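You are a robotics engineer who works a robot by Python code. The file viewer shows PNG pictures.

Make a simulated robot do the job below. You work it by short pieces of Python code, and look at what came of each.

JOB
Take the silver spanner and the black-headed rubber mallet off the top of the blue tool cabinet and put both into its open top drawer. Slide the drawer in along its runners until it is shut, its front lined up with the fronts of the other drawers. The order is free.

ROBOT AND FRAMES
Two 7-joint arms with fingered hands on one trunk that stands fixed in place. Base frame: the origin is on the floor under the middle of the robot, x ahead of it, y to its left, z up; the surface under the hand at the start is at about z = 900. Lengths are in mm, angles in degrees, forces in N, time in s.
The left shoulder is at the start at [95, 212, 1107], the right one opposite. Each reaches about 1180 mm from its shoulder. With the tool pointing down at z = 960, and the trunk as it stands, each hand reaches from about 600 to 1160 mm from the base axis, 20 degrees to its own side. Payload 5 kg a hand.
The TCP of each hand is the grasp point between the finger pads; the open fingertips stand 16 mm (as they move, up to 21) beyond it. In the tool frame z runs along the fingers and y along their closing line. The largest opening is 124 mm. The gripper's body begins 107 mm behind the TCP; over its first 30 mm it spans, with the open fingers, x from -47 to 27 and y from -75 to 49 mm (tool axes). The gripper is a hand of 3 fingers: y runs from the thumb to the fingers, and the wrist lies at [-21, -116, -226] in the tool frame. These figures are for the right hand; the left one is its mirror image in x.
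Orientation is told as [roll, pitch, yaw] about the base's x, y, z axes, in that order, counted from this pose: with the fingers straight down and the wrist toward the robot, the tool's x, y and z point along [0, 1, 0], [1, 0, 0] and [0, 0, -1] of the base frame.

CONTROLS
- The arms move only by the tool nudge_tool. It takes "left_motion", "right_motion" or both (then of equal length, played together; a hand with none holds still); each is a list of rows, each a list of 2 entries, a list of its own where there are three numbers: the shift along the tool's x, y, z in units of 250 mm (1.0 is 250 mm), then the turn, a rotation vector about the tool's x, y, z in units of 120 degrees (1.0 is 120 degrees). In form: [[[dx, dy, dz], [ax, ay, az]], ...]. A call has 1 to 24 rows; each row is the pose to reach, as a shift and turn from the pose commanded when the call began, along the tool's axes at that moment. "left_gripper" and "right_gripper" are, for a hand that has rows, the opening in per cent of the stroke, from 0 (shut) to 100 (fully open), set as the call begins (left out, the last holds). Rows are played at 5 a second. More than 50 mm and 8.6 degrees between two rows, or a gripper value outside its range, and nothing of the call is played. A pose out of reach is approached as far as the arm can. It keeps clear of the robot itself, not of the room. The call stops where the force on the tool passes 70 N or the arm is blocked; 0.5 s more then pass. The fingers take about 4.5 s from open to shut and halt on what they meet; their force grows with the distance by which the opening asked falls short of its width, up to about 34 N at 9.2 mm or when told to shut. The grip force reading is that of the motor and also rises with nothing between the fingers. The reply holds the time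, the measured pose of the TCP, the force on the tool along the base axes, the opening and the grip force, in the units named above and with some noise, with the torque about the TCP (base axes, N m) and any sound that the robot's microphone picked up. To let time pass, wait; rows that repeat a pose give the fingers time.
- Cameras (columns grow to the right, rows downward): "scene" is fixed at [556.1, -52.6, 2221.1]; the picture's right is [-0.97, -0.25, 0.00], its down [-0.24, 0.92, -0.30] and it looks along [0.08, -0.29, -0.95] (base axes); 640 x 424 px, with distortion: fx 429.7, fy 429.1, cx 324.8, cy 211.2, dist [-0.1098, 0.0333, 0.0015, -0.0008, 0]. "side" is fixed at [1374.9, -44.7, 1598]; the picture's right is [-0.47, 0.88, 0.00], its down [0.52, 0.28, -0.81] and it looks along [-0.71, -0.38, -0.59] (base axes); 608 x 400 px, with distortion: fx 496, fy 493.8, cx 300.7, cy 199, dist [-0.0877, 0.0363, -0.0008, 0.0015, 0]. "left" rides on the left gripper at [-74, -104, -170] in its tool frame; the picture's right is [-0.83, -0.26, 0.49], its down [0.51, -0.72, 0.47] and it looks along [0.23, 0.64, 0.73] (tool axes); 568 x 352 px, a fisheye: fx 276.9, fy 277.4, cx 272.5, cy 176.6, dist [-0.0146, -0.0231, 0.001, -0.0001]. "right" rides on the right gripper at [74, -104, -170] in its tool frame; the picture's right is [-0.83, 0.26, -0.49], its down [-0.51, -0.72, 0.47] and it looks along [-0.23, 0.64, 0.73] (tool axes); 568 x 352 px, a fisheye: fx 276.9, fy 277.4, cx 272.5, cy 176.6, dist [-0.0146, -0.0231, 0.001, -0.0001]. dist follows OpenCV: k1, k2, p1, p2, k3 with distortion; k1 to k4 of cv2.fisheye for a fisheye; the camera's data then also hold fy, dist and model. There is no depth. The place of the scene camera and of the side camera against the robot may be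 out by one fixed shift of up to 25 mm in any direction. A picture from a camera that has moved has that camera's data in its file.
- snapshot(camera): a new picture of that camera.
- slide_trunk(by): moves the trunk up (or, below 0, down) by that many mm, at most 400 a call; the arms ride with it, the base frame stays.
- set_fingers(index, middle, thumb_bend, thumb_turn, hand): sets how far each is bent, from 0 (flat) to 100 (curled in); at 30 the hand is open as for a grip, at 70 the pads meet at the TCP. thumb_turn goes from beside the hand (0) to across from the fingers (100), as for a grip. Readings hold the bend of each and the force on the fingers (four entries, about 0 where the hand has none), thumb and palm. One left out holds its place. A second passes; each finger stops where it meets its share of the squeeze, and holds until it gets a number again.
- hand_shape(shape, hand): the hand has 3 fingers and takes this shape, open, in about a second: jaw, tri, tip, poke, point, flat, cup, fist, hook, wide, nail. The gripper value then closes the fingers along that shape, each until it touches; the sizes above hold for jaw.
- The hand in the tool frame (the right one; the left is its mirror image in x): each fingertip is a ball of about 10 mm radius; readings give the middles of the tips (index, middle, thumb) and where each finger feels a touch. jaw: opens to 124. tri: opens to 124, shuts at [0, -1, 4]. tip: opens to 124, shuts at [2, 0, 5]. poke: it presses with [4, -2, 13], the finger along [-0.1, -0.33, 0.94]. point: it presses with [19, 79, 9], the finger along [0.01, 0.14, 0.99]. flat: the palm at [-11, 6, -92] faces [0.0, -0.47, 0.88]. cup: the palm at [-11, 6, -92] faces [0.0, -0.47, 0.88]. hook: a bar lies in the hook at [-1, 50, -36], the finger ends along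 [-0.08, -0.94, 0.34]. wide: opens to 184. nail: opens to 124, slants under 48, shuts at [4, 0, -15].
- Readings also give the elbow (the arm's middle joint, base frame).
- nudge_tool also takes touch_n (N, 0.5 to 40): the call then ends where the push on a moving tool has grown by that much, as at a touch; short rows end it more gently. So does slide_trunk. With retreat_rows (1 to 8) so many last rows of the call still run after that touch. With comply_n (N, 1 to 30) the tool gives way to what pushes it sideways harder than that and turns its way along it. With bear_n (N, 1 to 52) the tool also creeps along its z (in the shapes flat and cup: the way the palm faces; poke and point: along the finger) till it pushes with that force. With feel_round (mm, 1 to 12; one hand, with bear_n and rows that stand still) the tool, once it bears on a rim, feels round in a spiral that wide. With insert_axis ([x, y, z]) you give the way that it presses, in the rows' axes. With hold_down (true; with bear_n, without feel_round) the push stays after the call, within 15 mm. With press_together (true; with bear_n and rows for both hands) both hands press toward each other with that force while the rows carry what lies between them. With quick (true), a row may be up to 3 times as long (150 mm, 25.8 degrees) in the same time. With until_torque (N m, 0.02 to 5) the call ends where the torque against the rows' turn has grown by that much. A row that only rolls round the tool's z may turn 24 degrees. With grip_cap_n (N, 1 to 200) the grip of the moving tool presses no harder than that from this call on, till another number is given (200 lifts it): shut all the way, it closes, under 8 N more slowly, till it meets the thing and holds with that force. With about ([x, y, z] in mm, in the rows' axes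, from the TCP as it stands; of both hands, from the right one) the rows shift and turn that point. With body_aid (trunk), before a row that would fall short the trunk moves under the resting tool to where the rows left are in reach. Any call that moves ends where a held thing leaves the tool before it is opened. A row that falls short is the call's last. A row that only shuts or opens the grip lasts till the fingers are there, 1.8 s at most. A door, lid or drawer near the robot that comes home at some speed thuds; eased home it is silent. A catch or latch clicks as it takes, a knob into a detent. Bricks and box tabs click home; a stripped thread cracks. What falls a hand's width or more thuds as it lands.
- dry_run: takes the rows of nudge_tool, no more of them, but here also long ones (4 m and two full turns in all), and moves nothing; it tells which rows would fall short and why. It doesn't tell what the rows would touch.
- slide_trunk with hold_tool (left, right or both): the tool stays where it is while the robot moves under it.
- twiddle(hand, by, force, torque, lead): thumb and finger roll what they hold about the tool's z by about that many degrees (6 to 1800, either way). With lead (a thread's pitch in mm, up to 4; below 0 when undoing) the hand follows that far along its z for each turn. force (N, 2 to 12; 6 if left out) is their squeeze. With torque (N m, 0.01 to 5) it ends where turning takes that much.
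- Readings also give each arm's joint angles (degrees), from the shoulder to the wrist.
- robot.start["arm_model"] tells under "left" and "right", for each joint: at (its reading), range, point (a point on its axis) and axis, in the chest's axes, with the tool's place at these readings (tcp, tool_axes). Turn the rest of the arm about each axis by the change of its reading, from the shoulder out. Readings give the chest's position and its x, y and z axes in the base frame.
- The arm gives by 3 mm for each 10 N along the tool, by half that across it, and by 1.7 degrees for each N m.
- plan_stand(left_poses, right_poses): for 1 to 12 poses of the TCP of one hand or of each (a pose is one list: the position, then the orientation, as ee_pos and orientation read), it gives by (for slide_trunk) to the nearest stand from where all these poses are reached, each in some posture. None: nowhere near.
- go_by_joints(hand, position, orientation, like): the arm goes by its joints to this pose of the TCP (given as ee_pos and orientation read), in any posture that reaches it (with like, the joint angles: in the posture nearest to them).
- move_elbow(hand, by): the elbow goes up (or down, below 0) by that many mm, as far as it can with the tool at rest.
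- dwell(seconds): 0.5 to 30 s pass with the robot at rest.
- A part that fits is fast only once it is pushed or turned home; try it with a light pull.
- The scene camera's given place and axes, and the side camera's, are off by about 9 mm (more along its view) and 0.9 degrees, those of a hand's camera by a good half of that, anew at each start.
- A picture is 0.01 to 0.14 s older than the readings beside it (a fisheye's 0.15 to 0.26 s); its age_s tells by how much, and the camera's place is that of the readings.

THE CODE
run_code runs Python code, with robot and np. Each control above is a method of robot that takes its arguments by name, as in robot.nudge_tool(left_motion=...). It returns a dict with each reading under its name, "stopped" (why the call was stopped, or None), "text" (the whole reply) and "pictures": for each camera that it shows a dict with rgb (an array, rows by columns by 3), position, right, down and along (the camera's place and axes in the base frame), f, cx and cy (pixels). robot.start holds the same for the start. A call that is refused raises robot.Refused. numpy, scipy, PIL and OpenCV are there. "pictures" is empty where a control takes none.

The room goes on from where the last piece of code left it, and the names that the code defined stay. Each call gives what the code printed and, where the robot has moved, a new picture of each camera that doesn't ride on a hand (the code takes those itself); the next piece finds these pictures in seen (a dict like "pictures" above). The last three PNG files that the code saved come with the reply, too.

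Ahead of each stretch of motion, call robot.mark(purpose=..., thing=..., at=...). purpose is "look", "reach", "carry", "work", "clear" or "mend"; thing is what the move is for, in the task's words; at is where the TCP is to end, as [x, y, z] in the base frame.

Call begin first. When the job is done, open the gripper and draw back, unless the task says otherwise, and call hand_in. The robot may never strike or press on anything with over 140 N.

Request:
begin()

```text
The code runs in /workdir/runs/start0.
clock: 0.0
left_ee_pos: [827.7, -32.7, 1183.3]
left_orientation: [0.0, 0.0, 0.1]
left_force: [-0.3, 0.3, 0.3]
left_ft_torque: [-0.02, -0.01, -0.02]
left_grip_width: 123.7
left_finger_force: 0.0
left_shape: jaw
left_bend: [30.0, 30.0, 30.0, 97.0]
left_finger forces: [0.1, 0.0, 0.1, 0.0, 0.0, 0.0]
left_fingertips: [[-8.9, 70.7, 3.8], [16.4, 71.0, 5.4], [0.4, -72.1, 2.1]]
left_joint angles: [120.8, 10.0, -42.9, 85.9, 41.2, -115.2, 46.5]
left_elbow: [571.7, 267.8, 1099.8]
right_ee_pos: [597.9, -613.4, 1162.6]
right_orientation: [0.1, 0.0, 0.1]
right_force: [-0.1, 0.9, 0.3]
right_ft_torque: [0.06, -0.01, -0.03]
right_grip_width: 123.6
right_finger_force: 0.1
right_shape: jaw
right_bend: [30.0, 30.0, 30.0, 97.0]
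right_finger forces: [0.0, 0.0, 0.0, 0.1, 0.1, 0.0]
right_fingertips: [[9.3, 71.4, 3.8], [-15.8, 71.9, 5.5], [0.1, -72.2, 2.1]]
right_joint angles: [57.8, 117.2, -11.6, 101.4, 113.9, -60.3, 5.7]
right_elbow: [44.0, -640.8, 1316.0]
trunk travel left (down, up): [-297.0, 267.0]
chest position: [79.3, 0.3, 1119.0]
chest axes: [[0.818, 0.0, -0.5752], [0.0, 1.0, 0.0], [0.5752, 0.0, 0.818]]
at 0 s; pictures: scene, side
```

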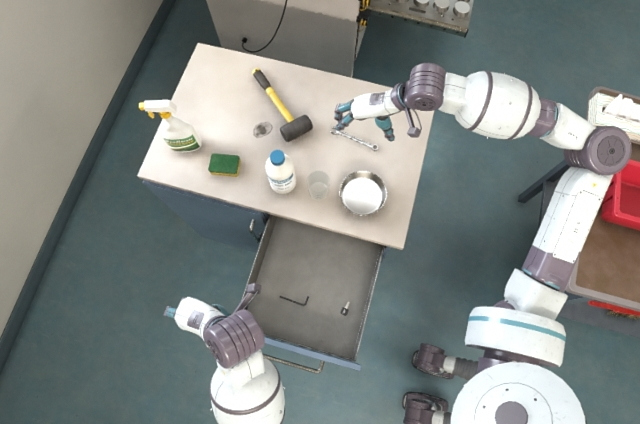

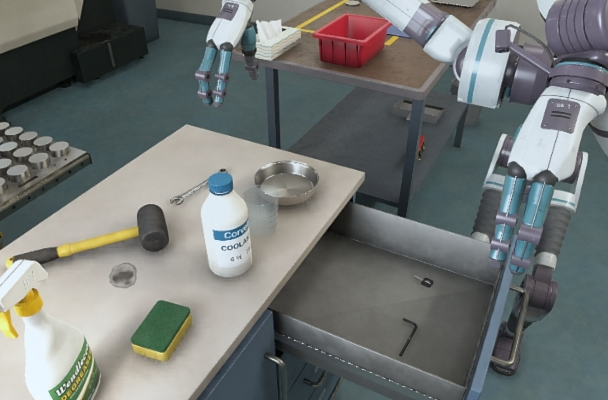

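```python
import cv2, json
from PIL import Image
S=robot.start
print(S.keys())
print(S['arm_model'])
for k,v in S['pictures'].items():
    print(k,{a:b for a,b in v.items() if a!='rgb'}, v['rgb'].shape)
def up(rgb,box,s,name):
    x0,y0,x1,y1=box
    im=cv2.resize(rgb[y0:y1,x0:x1],None,fx=s,fy=s,interpolation=cv2.INTER_CUBIC)
    Image.fromarray(im).save(name)
up(S['pictures']['scene']['rgb'],(120,20,460,400),3,'a.png')
up(S['pictures']['side']['rgb'],(0,0,608,400),2,'b.png')
r=robot.snapshot(camera='right')
print(r['text'])
R0=r['pictures']['right']
r=robot.snapshot(camera='left')
L0=r['pictures']['left']
up(np.vstack([R0['rgb'],L0['rgb']]),(0,0,568,704),2,'c.png')
print({a:b for a,b in R0.items() if a!='rgb'})
```

```text
dict_keys(['stopped', 'text', 'clock', 'left_ee_pos', 'left_orientation', 'left_force', 'left_ft_torque', 'left_grip_width', 'left_finger_force', 'left_shape', 'left_bend', 'left_finger forces', 'left_fingertips', 'left_joint angles', 'left_elbow', 'right_ee_pos', 'right_orientation', 'right_force', 'right_ft_torque', 'right_grip_width', 'right_finger_force', 'right_shape', 'right_bend', 'right_finger forces', 'right_fingertips', 'right_joint angles', 'right_elbow', 'trunk travel left (down, up)', 'chest position', 'chest axes', 'pictures', 'arm_model'])
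{'left': {'at': [120.83, 10.04, -42.92, 85.94, 41.18, -115.17, 46.51], 'range': [[-66.0, 170.0], [-23.0, 147.0], [-147.0, 147.0], [2.0, 144.0], [-164.0, 164.0], [-115.0, 115.0], [-172.0, 172.0]], 'point': [[20.0, 127.9, 0.0], [20.0, 211.7, 0.0], [141.3, 236.7, 72.4], [414.7, 271.0, 266.2], [415.6, 186.2, 384.8], [351.7, -11.0, 602.1], [404.0, -11.0, 585.2]], 'axis': [[0.0, -1.0, 0.0], [-0.5125, 0.0, 0.8587], [-0.8456, -0.1743, -0.5046], [0.4586, -0.7211, -0.5194], [0.2128, 0.6565, -0.7237], [-0.2229, -0.6885, -0.6902], [-0.9515, -0.0003, 0.3076]], 'slides': [False, False, False, False, False, False, False], 'tcp': [576.1, -32.3, 484.1], 'tool_axes': [[-0.0004, 1.0, -0.0002], [0.8183, 0.0005, 0.5748], [0.5748, 0.0, -0.8183]]}, 'right': {'at': [57.83, 117.2, -11.63, 101.41, 113.9, -60.32, 5.66], 'range': [[-66.0, 170.0], [-23.0, 147.0], [-147.0, 147.0], [2.0, 144.0], [-164.0, 164.0], [-115.0, 115.0], [-172.0, 172.0]], 'point': [[20.0, -128.0, 0.0], [20.0, -211.7, 0.0], [-35.5, -339.4, 34.9], [-140.9, -640.5, 142.8], [-45.7, -660.4, 251.4], [175.5, -634.7, 452.8], [227.8, -634.7, 436.0]], 'axis': [[0.0, -1.0, 0.0], [-0.5325, 0.0, -0.8465], [-0.3869, -0.8894, 0.2434], [-0.63, 0.4477, 0.6345], [0.7365, 0.0856, 0.671], [0.0302, -0.9951, 0.0938], [0.9518, 0.0, -0.3068]], 'slides': [False, False, False, False, False, False, False], 'tcp': [400.0, -613.4, 335.1], 'tool_axes': [[0.0001, 1.0, 0.0001], [0.8178, -0.0001, 0.5755], [0.5755, 0.0001, -0.8178]]}}
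scene {'position': array([ 556.1,  -52.6, 2221.1]), 'right': array([-0.9675, -0.2531,  0.    ]), 'down': array([-0.2415,  0.9234, -0.2985]), 'along': array([ 0.0755, -0.2887, -0.9544]), 'f': 429.7, 'cx': 324.8, 'cy': 211.2, 'fy': 429.1, 'dist': array([-0.1098,  0.0333,  0.0015, -0.0008,  0.    ]), 'model': 'radial', 'age_s': 0.038} (424, 640, 3)
right {'position': array([ 493.9, -539.1, 1333.5]), 'right': array([ 0.2627, -0.8299,  0.4923]), 'down': array([-0.7213, -0.5078, -0.4712]), 'along': array([ 0.641 , -0.2313, -0.7319]), 'f': 276.9, 'cx': 272.5, 'cy': 176.6, 'fy': 277.4, 'dist': array([-0.0146, -0.0231,  0.001 , -0.0001]), 'model': 'fisheye', 'age_s': 0.238} (352, 568, 3)
left {'position': array([ 725.7, -105.6, 1354.3]), 'right': array([-0.2611, -0.8306, -0.4919]), 'down': array([-0.7225,  0.5061, -0.4712]), 'along': array([ 0.6402,  0.2323, -0.7322]), 'f': 276.9, 'cx': 272.5, 'cy': 176.6, 'fy': 277.4, 'dist': array([-0.0146, -0.0231,  0.001 , -0.0001]), 'model': 'fisheye', 'age_s': 0.163} (352, 568, 3)
side {'position': array([1374.9,  -44.7, 1598. ]), 'right': array([-0.4728,  0.8812,  0.    ]), 'down': array([ 0.5186,  0.2783, -0.8084]), 'along': array([-0.7124, -0.3823, -0.5886]), 'f': 496.0, 'cx': 300.7, 'cy': 199.0, 'fy': 493.8, 'dist': array([-0.0877,  0.0363, -0.0008,  0.0015,  0.    ]), 'model': 'radial', 'age_s': 0.036} (400, 608, 3)
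taken
{'position': array([ 493.9, -539.1, 1333.5]), 'right': array([ 0.2627, -0.8299,  0.4923]), 'down': array([-0.7213, -0.5078, -0.4712]), 'along': array([ 0.641 , -0.2313, -0.7319]), 'f': 276.9, 'cx': 272.5, 'cy': 176.6, 'fy': 277.4, 'dist': array([-0.0146, -0.0231,  0.001 , -0.0001]), 'model': 'fisheye', 'age_s': 0.238}
at 0 s; pictures: a.png, b.png, c.png
```

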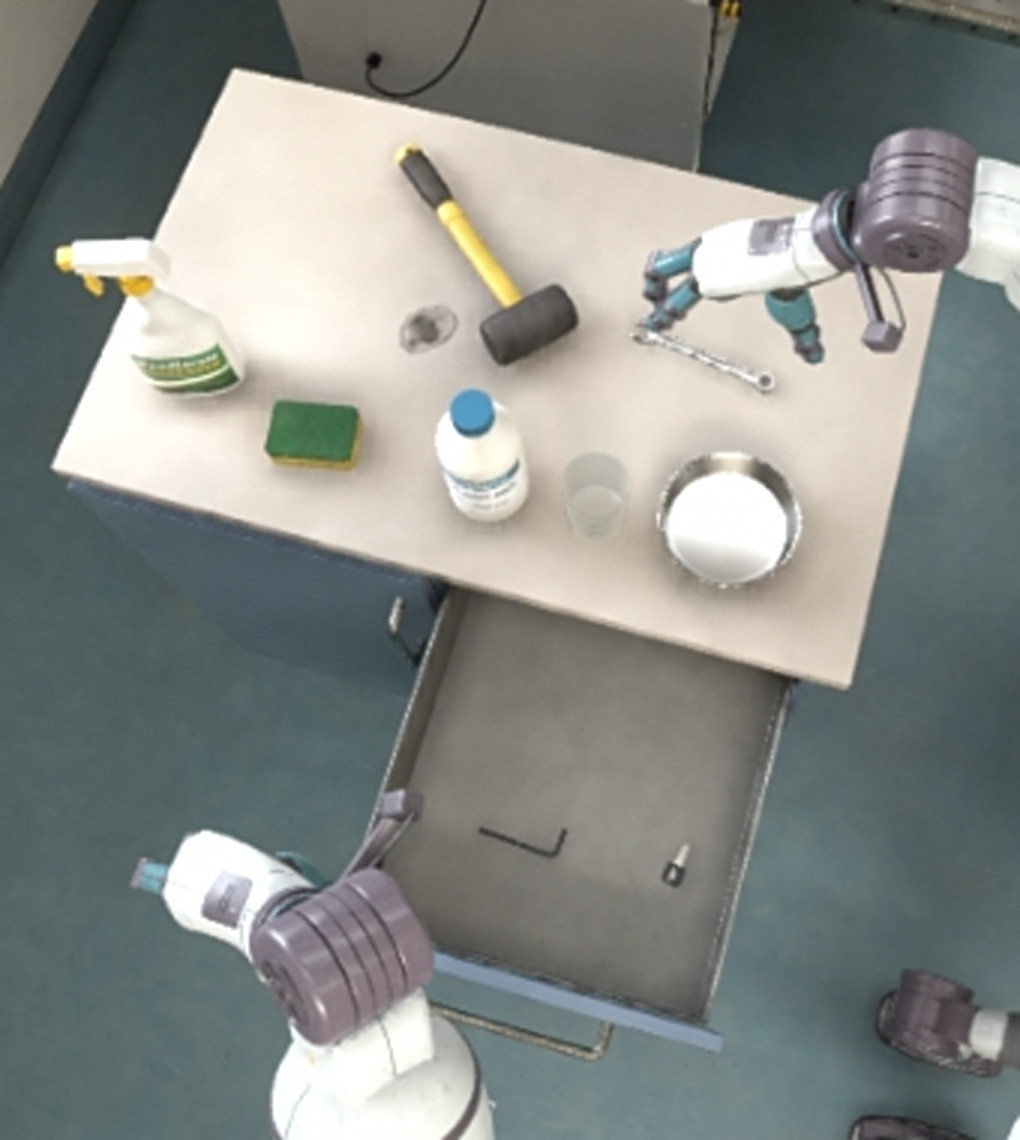

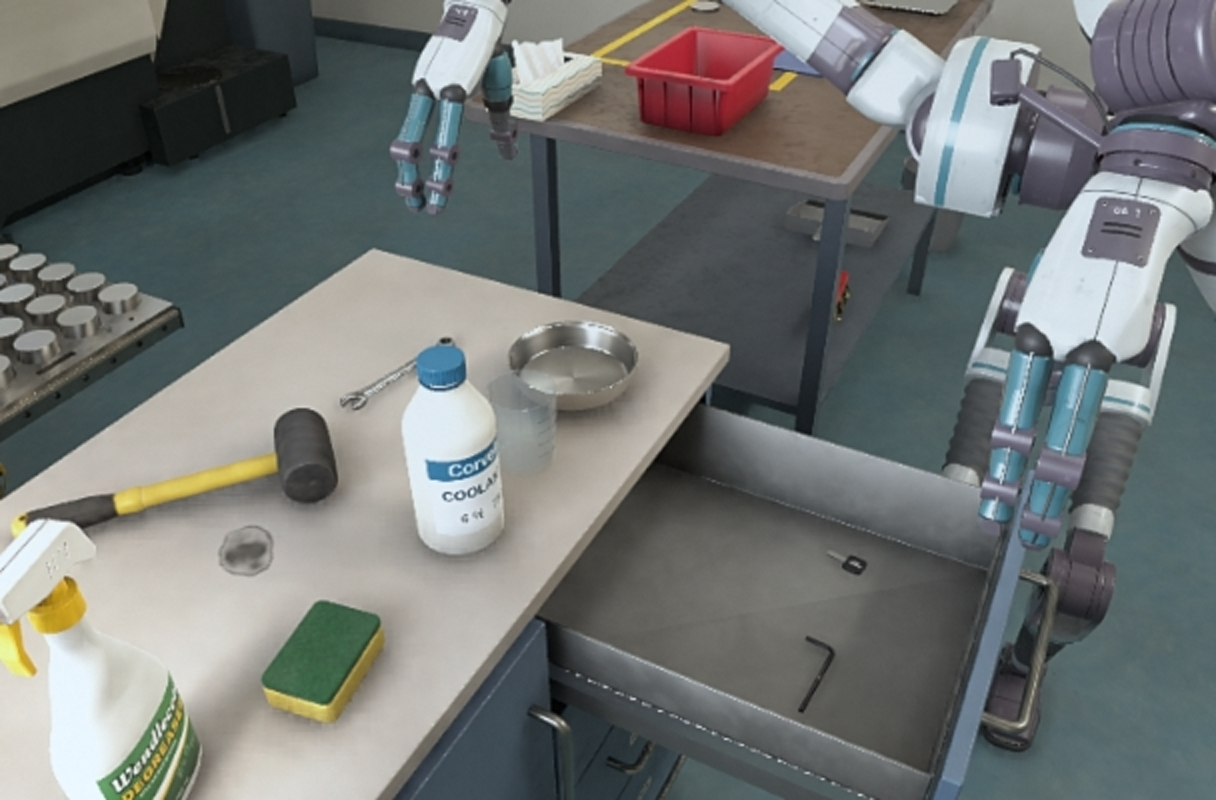

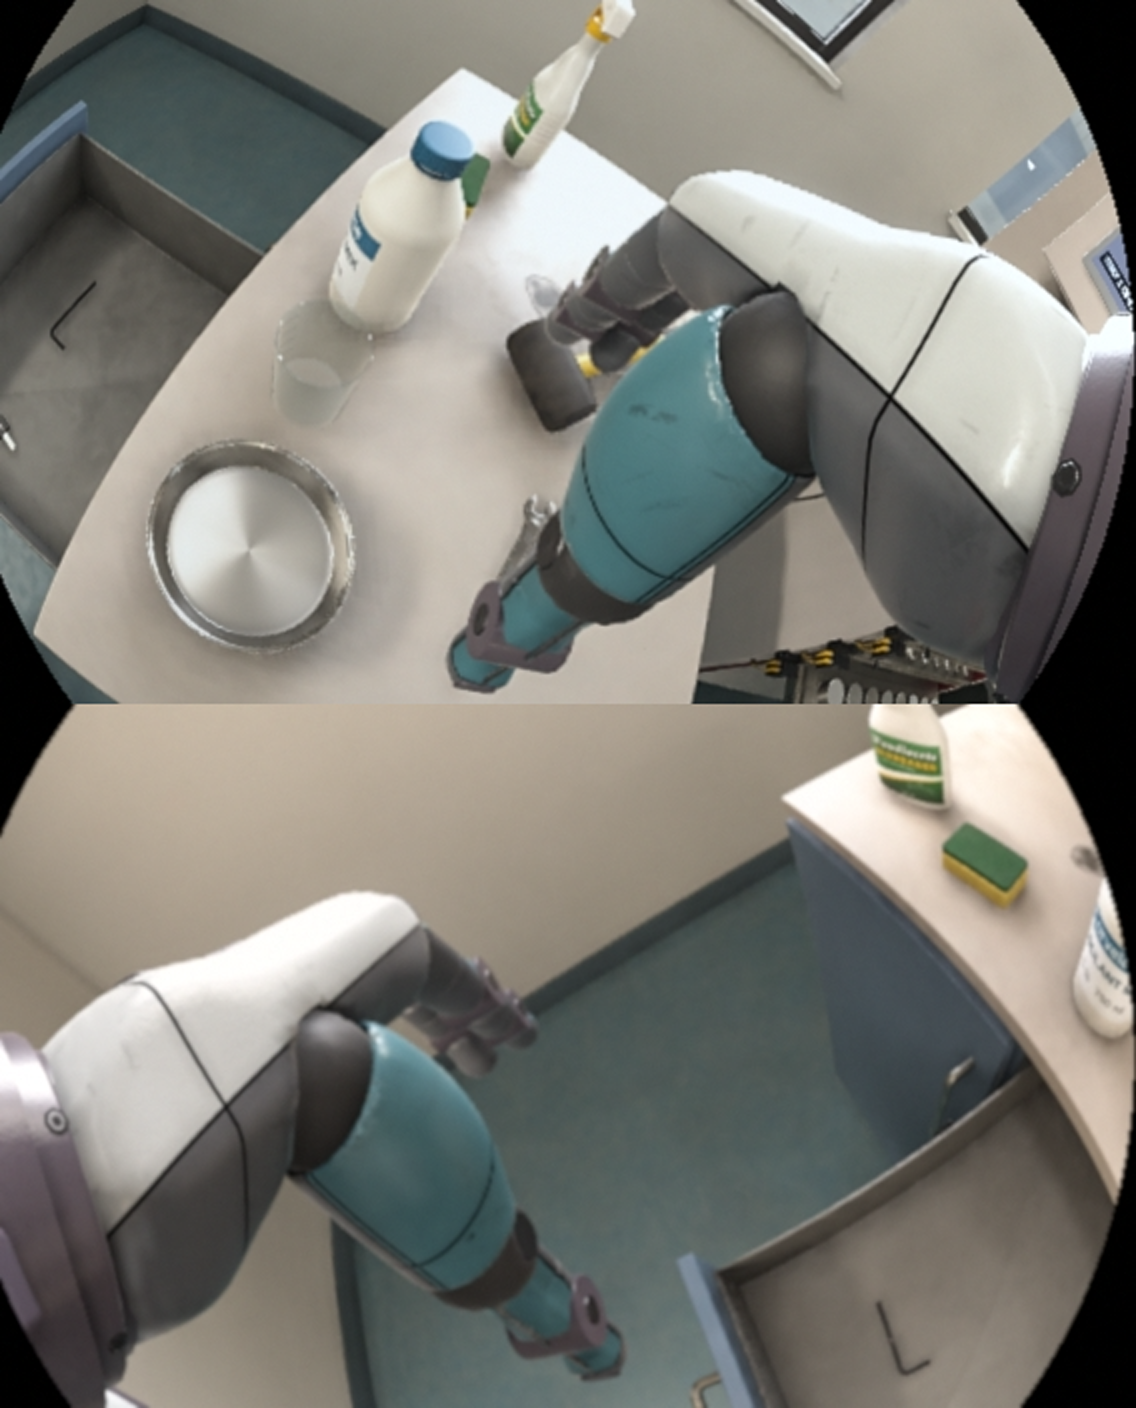

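```python
from scipy.spatial.transform import Rotation as Rot
from scipy.optimize import least_squares
SC=S['pictures']['scene']; SD=S['pictures']['side']
def Kof(c): return np.array([[c['f'],0,c['cx']],[0,c['fy'],c['cy']],[0,0,1.]])
def Rof(c):
    M=np.array([c['right'],c['down'],c['along']]).T
    u,s,vt=np.linalg.svd(M); return u@vt
def ray(c,uv):
    p=np.array([[uv]],float)
    if c['model']=='fisheye': n=cv2.fisheye.undistortPoints(p,Kof(c),np.array(c['dist'],float))[0,0]
    else: n=cv2.undistortPointsIter(p,Kof(c),np.array(c['dist'],float),None,None,(3,100,1e-9))[0,0]
    d=Rof(c)@np.array([n[0],n[1],1.]); return np.array(c['position'],float),d/np.linalg.norm(d)
def proj(c,P):
    P=np.atleast_2d(np.array(P,float))
    q=(P-c['position'])@Rof(c)
    if c['model']=='fisheye':
        r=np.hypot(q[:,0],q[:,1]); th=np.arctan2(r,q[:,2]); k=c['dist']
        td=th*(1+k[0]*th**2+k[1]*th**4+k[2]*th**6+k[3]*th**8)
        return np.c_[c['f']*td*q[:,0]/r+c['cx'],c['fy']*td*q[:,1]/r+c['cy']]
    return cv2.projectPoints(q,np.zeros(3),np.zeros(3),Kof(c),np.array(c['dist'],float))[0][:,0]
def onz(c,uv,z):
    o,d=ray(c,uv); return o+d*(z-o[2])/d[2]
def tri(*obs):
    A=np.zeros((3,3));b=np.zeros(3);rs=[ray(c,uv) for c,uv in obs]
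    for o,d in rs:
        M=np.eye(3)-np.outer(d,d);A+=M;b+=M@o
    P=np.linalg.solve(A,b)
    return P.round(1),[round(float(np.linalg.norm(np.cross(P-o,d))),1) for o,d in rs]
def zoom(c,box,s,name=None,pts=None,step=10):
    x0,y0,x1,y1=box
    im=cv2.resize(np.ascontiguousarray(c['rgb'][y0:y1,x0:x1]),None,fx=s,fy=s,interpolation=cv2.INTER_CUBIC).copy()
    for x in range((x0//step+1)*step,x1,step):
        X=int((x-x0+.5)*s); cv2.line(im,(X,0),(X,7),(255,0,0),1)
        if x%(2*step)==0: cv2.putText(im,str(x),(X-12,20),0,0.4,(255,0,0),1)
    for y in range((y0//step+1)*step,y1,step):
        Y=int((y-y0+.5)*s); cv2.line(im,(0,Y),(7,Y),(255,0,0),1)
        if y%(2*step)==0: cv2.putText(im,str(y),(9,Y+4),0,0.4,(255,0,0),1)
    if pts is not None:
        for u,v in pts:
            cv2.drawMarker(im,(int((u-x0+.5)*s),int((v-y0+.5)*s)),(255,0,255),cv2.MARKER_CROSS,9,1)
    if name: Image.fromarray(im).save(name)
    return im
np.set_printoptions(suppress=True,precision=2)
def A(x,y): return (120+(x+.5)/3-.5,20+(y+.5)/3-.5)
def B(x,y): return ((x+.5)/2-.5,(y+.5)/2-.5)
def CL(x,y): return B(x,y-704)
pts={
'top near-front':[(SC,A(850,686)),(SD,B(729,345)),(R0,B(35,633))],
'top far-front':[(SC,A(52,466)),(R0,B(462,68)),(L0,CL(783,797))],
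'hex corner':[(SC,A(555,853)),(SD,B(832,650)),(R0,B(52,332)),(L0,CL(904,1372))],
'hex long end':[(SC,A(480,830)),(SD,B(802,711)),(R0,B(95,283)),(L0,CL(880,1301))],
'cap':[(SC,A(472,410)),(SD,B(441,358)),(R0,B(446,140))],
'ring':[(SC,A(765,381)),(SD,B(446,342))],
'jaw':[(SC,A(643,333)),(SD,B(353,402)),(R0,B(536,508))],
'stain':[(SC,A(428,329)),(SD,B(246,550)),(R0,B(543,290))],
'sponge':[(SC,A(312,431)),(SD,B(322,652)),(L0,CL(985,856))],
'front far top':[(SD,B(955,790)),(R0,B(84,104)),(L0,CL(686,1256))],
}
for k,o in pts.items(): print(k,tri(*o), tri(*o[:2]))
zoom(SC,(230,50,400,230),6,'a.png')
zoom(SD,(0,140,330,320),4,'b.png')
zoom(SD,(250,170,560,400),4,'c.png')
```

```text
top near-front (array([ 393.7, -391.6,  929.2]), [3.3, 2.0, 1.8]) (array([ 395.6, -390. ,  931.9]), [2.3, 2.3])
top far-front (array([1288.3, -395.6,  913.4]), [18.2, 14.6, 4.6]) (array([1286.3, -396.3,  918.3]), [16.3, 16.3])
hex corner (array([ 649.7, -157. ,  752.8]), [7.5, 5.3, 9.4, 8.8]) (array([ 653.8, -157.7,  765.1]), [3.8, 3.8])
hex long end (array([ 736.7, -160.7,  750.9]), [8.6, 4.4, 10.3, 5.7]) (array([ 741.9, -160.6,  763.2]), [4.2, 4.2])
cap (array([ 809.3, -501.5, 1118.6]), [7.9, 5.3, 13.1]) (array([ 812.7, -505.8, 1122.8]), [1.2, 1.2])
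ring (array([ 555.4, -702.8,  932.2]), [1.2, 1.2]) (array([ 555.4, -702.8,  932.2]), [1.2, 1.2])
jaw (array([ 701.2, -722.9,  923.4]), [5.7, 8.3, 13.5]) (array([ 701.5, -730.7,  924. ]), [1.6, 1.6])
stain (array([ 938.2, -659.3,  924.5]), [12.5, 7.7, 18.3]) (array([ 937.9, -674.3,  918.3]), [1.5, 1.5])
sponge (array([1015. , -507.5,  937.5]), [8.7, 4.8, 9.7]) (array([1014.1, -509.1,  945.1]), [4.4, 4.4])
front far top (array([850.6,  -9.3, 881.1]), [5.0, 5.8, 9.0]) (array([846.2,  -5.3, 877.7]), [1.0, 1.0])
at 0 s; pictures: a.png, b.png, c.png
```

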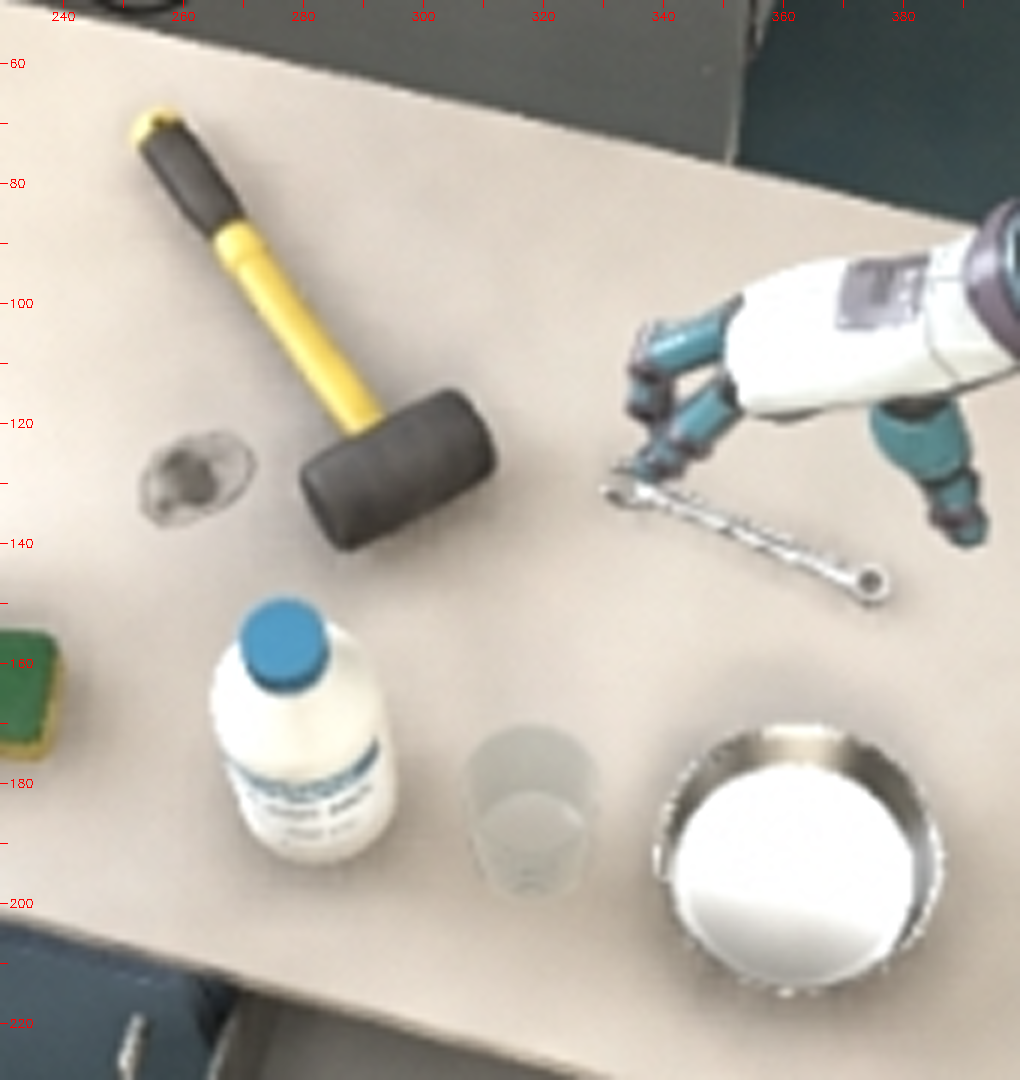

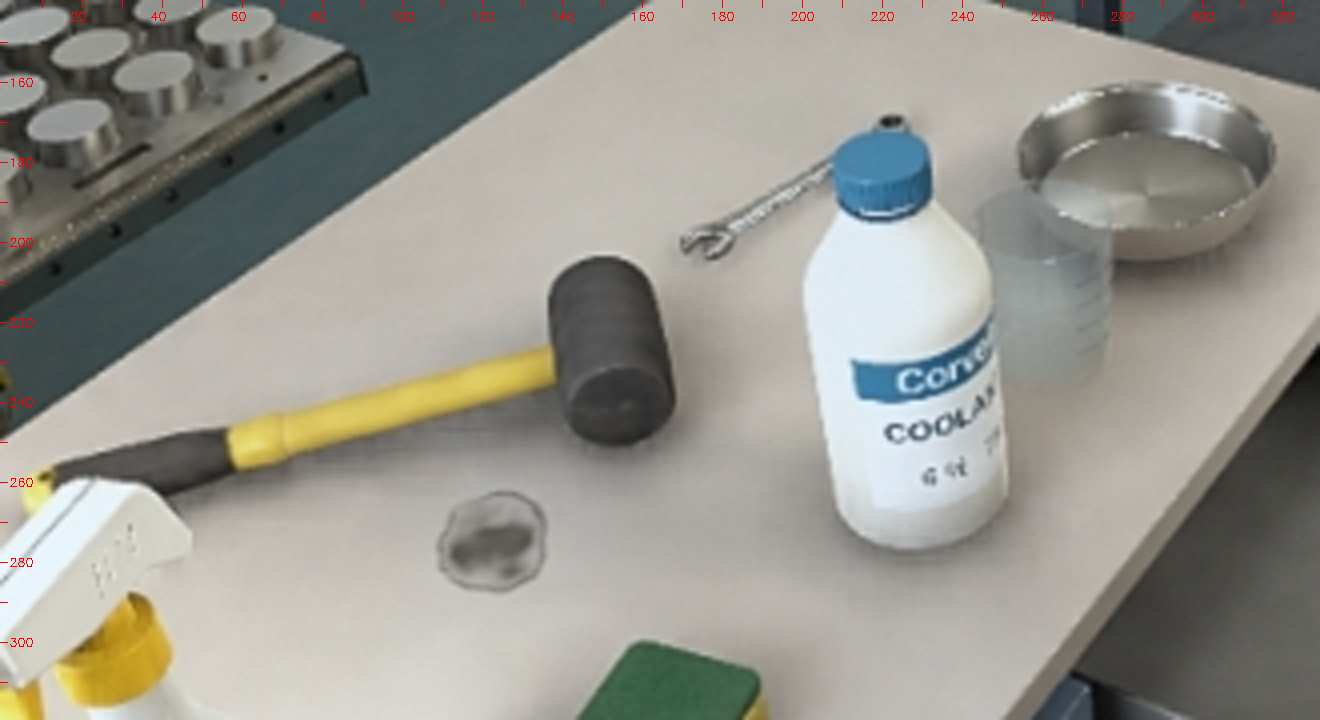

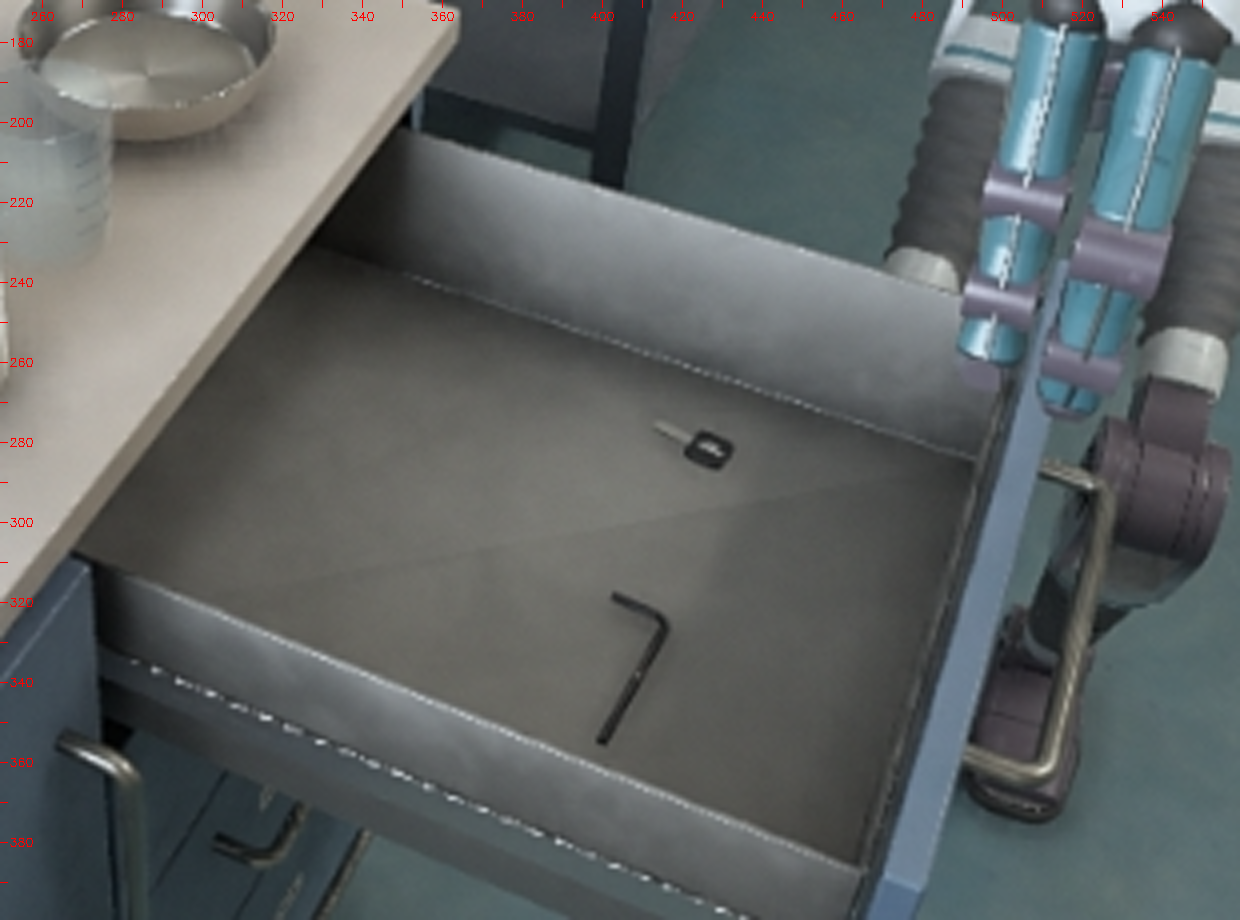

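```python
R00=np.array([[0,1,0],[1,0,0],[0,0,-1.]]).T
def Rtool(o): return Rot.from_euler('xyz',o,degrees=True).as_matrix()@R00
def ori(R): return Rot.from_matrix(R@R00.T).as_euler('xyz',degrees=True)
def tips(r,h): return np.array(r[h+'_ee_pos'])+np.array(r[h+'_fingertips'])@Rtool(r[h+'_orientation']).T
tR=tips(S,'right');tL=tips(S,'left')
print(tR,tL)
for n,c in [('SC',SC),('SD',SD),('R0',R0),('L0',L0)]: print(n,proj(c,tR),proj(c,tL))
a=zoom(SC,(320,85,410,155),7,pts=proj(SC,tR));b=zoom(SC,(150,280,240,350),7,pts=proj(SC,tL))
c=zoom(SD,(180,45,270,115),7,pts=proj(SD,tR));d=zoom(SD,(470,220,560,290),7,pts=proj(SD,tL))
Image.fromarray(np.vstack([np.hstack([a,b]),np.hstack([c,d])])).save('a.png')
zoom(R0,(0,10,340,352),4,'b.png',pts=proj(R0,tR))
zoom(L0,(200,20,568,352),4,'c.png',pts=proj(L0,tL))
```

```text
[[ 669.28 -603.97 1158.82]
 [ 669.83 -629.06 1157.07]
 [ 525.7  -613.42 1160.5 ]] [[ 898.42  -41.48 1179.5 ]
 [ 898.67  -16.18 1177.9 ]
 [ 755.6   -32.43 1181.2 ]]
SC [[335.66 131.9 ]
 [337.66 124.4 ]
 [387.23 140.64]] [[185.82 310.35]
 [182.48 320.68]
 [240.74 330.2 ]]
SD [[220.17 115.05]
 [209.87 113.35]
 [255.22  87.51]] [[491.81 275.7 ]
 [513.   283.78]
 [518.48 212.61]]
R0 [[287.56 164.4 ]
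 [308.15 178.62]
 [249.61 322.55]] [[ 80.85 -60.24]
 [ 74.93 -60.46]
 [ 26.27 -39.76]]
L0 [[627.58  95.7 ]
 [626.94  91.06]
 [639.78 162.9 ]] [[258.99 165.7 ]
 [237.98 180.2 ]
 [297.66 324.25]]
at 0 s; pictures: a.png, b.png, c.png
```

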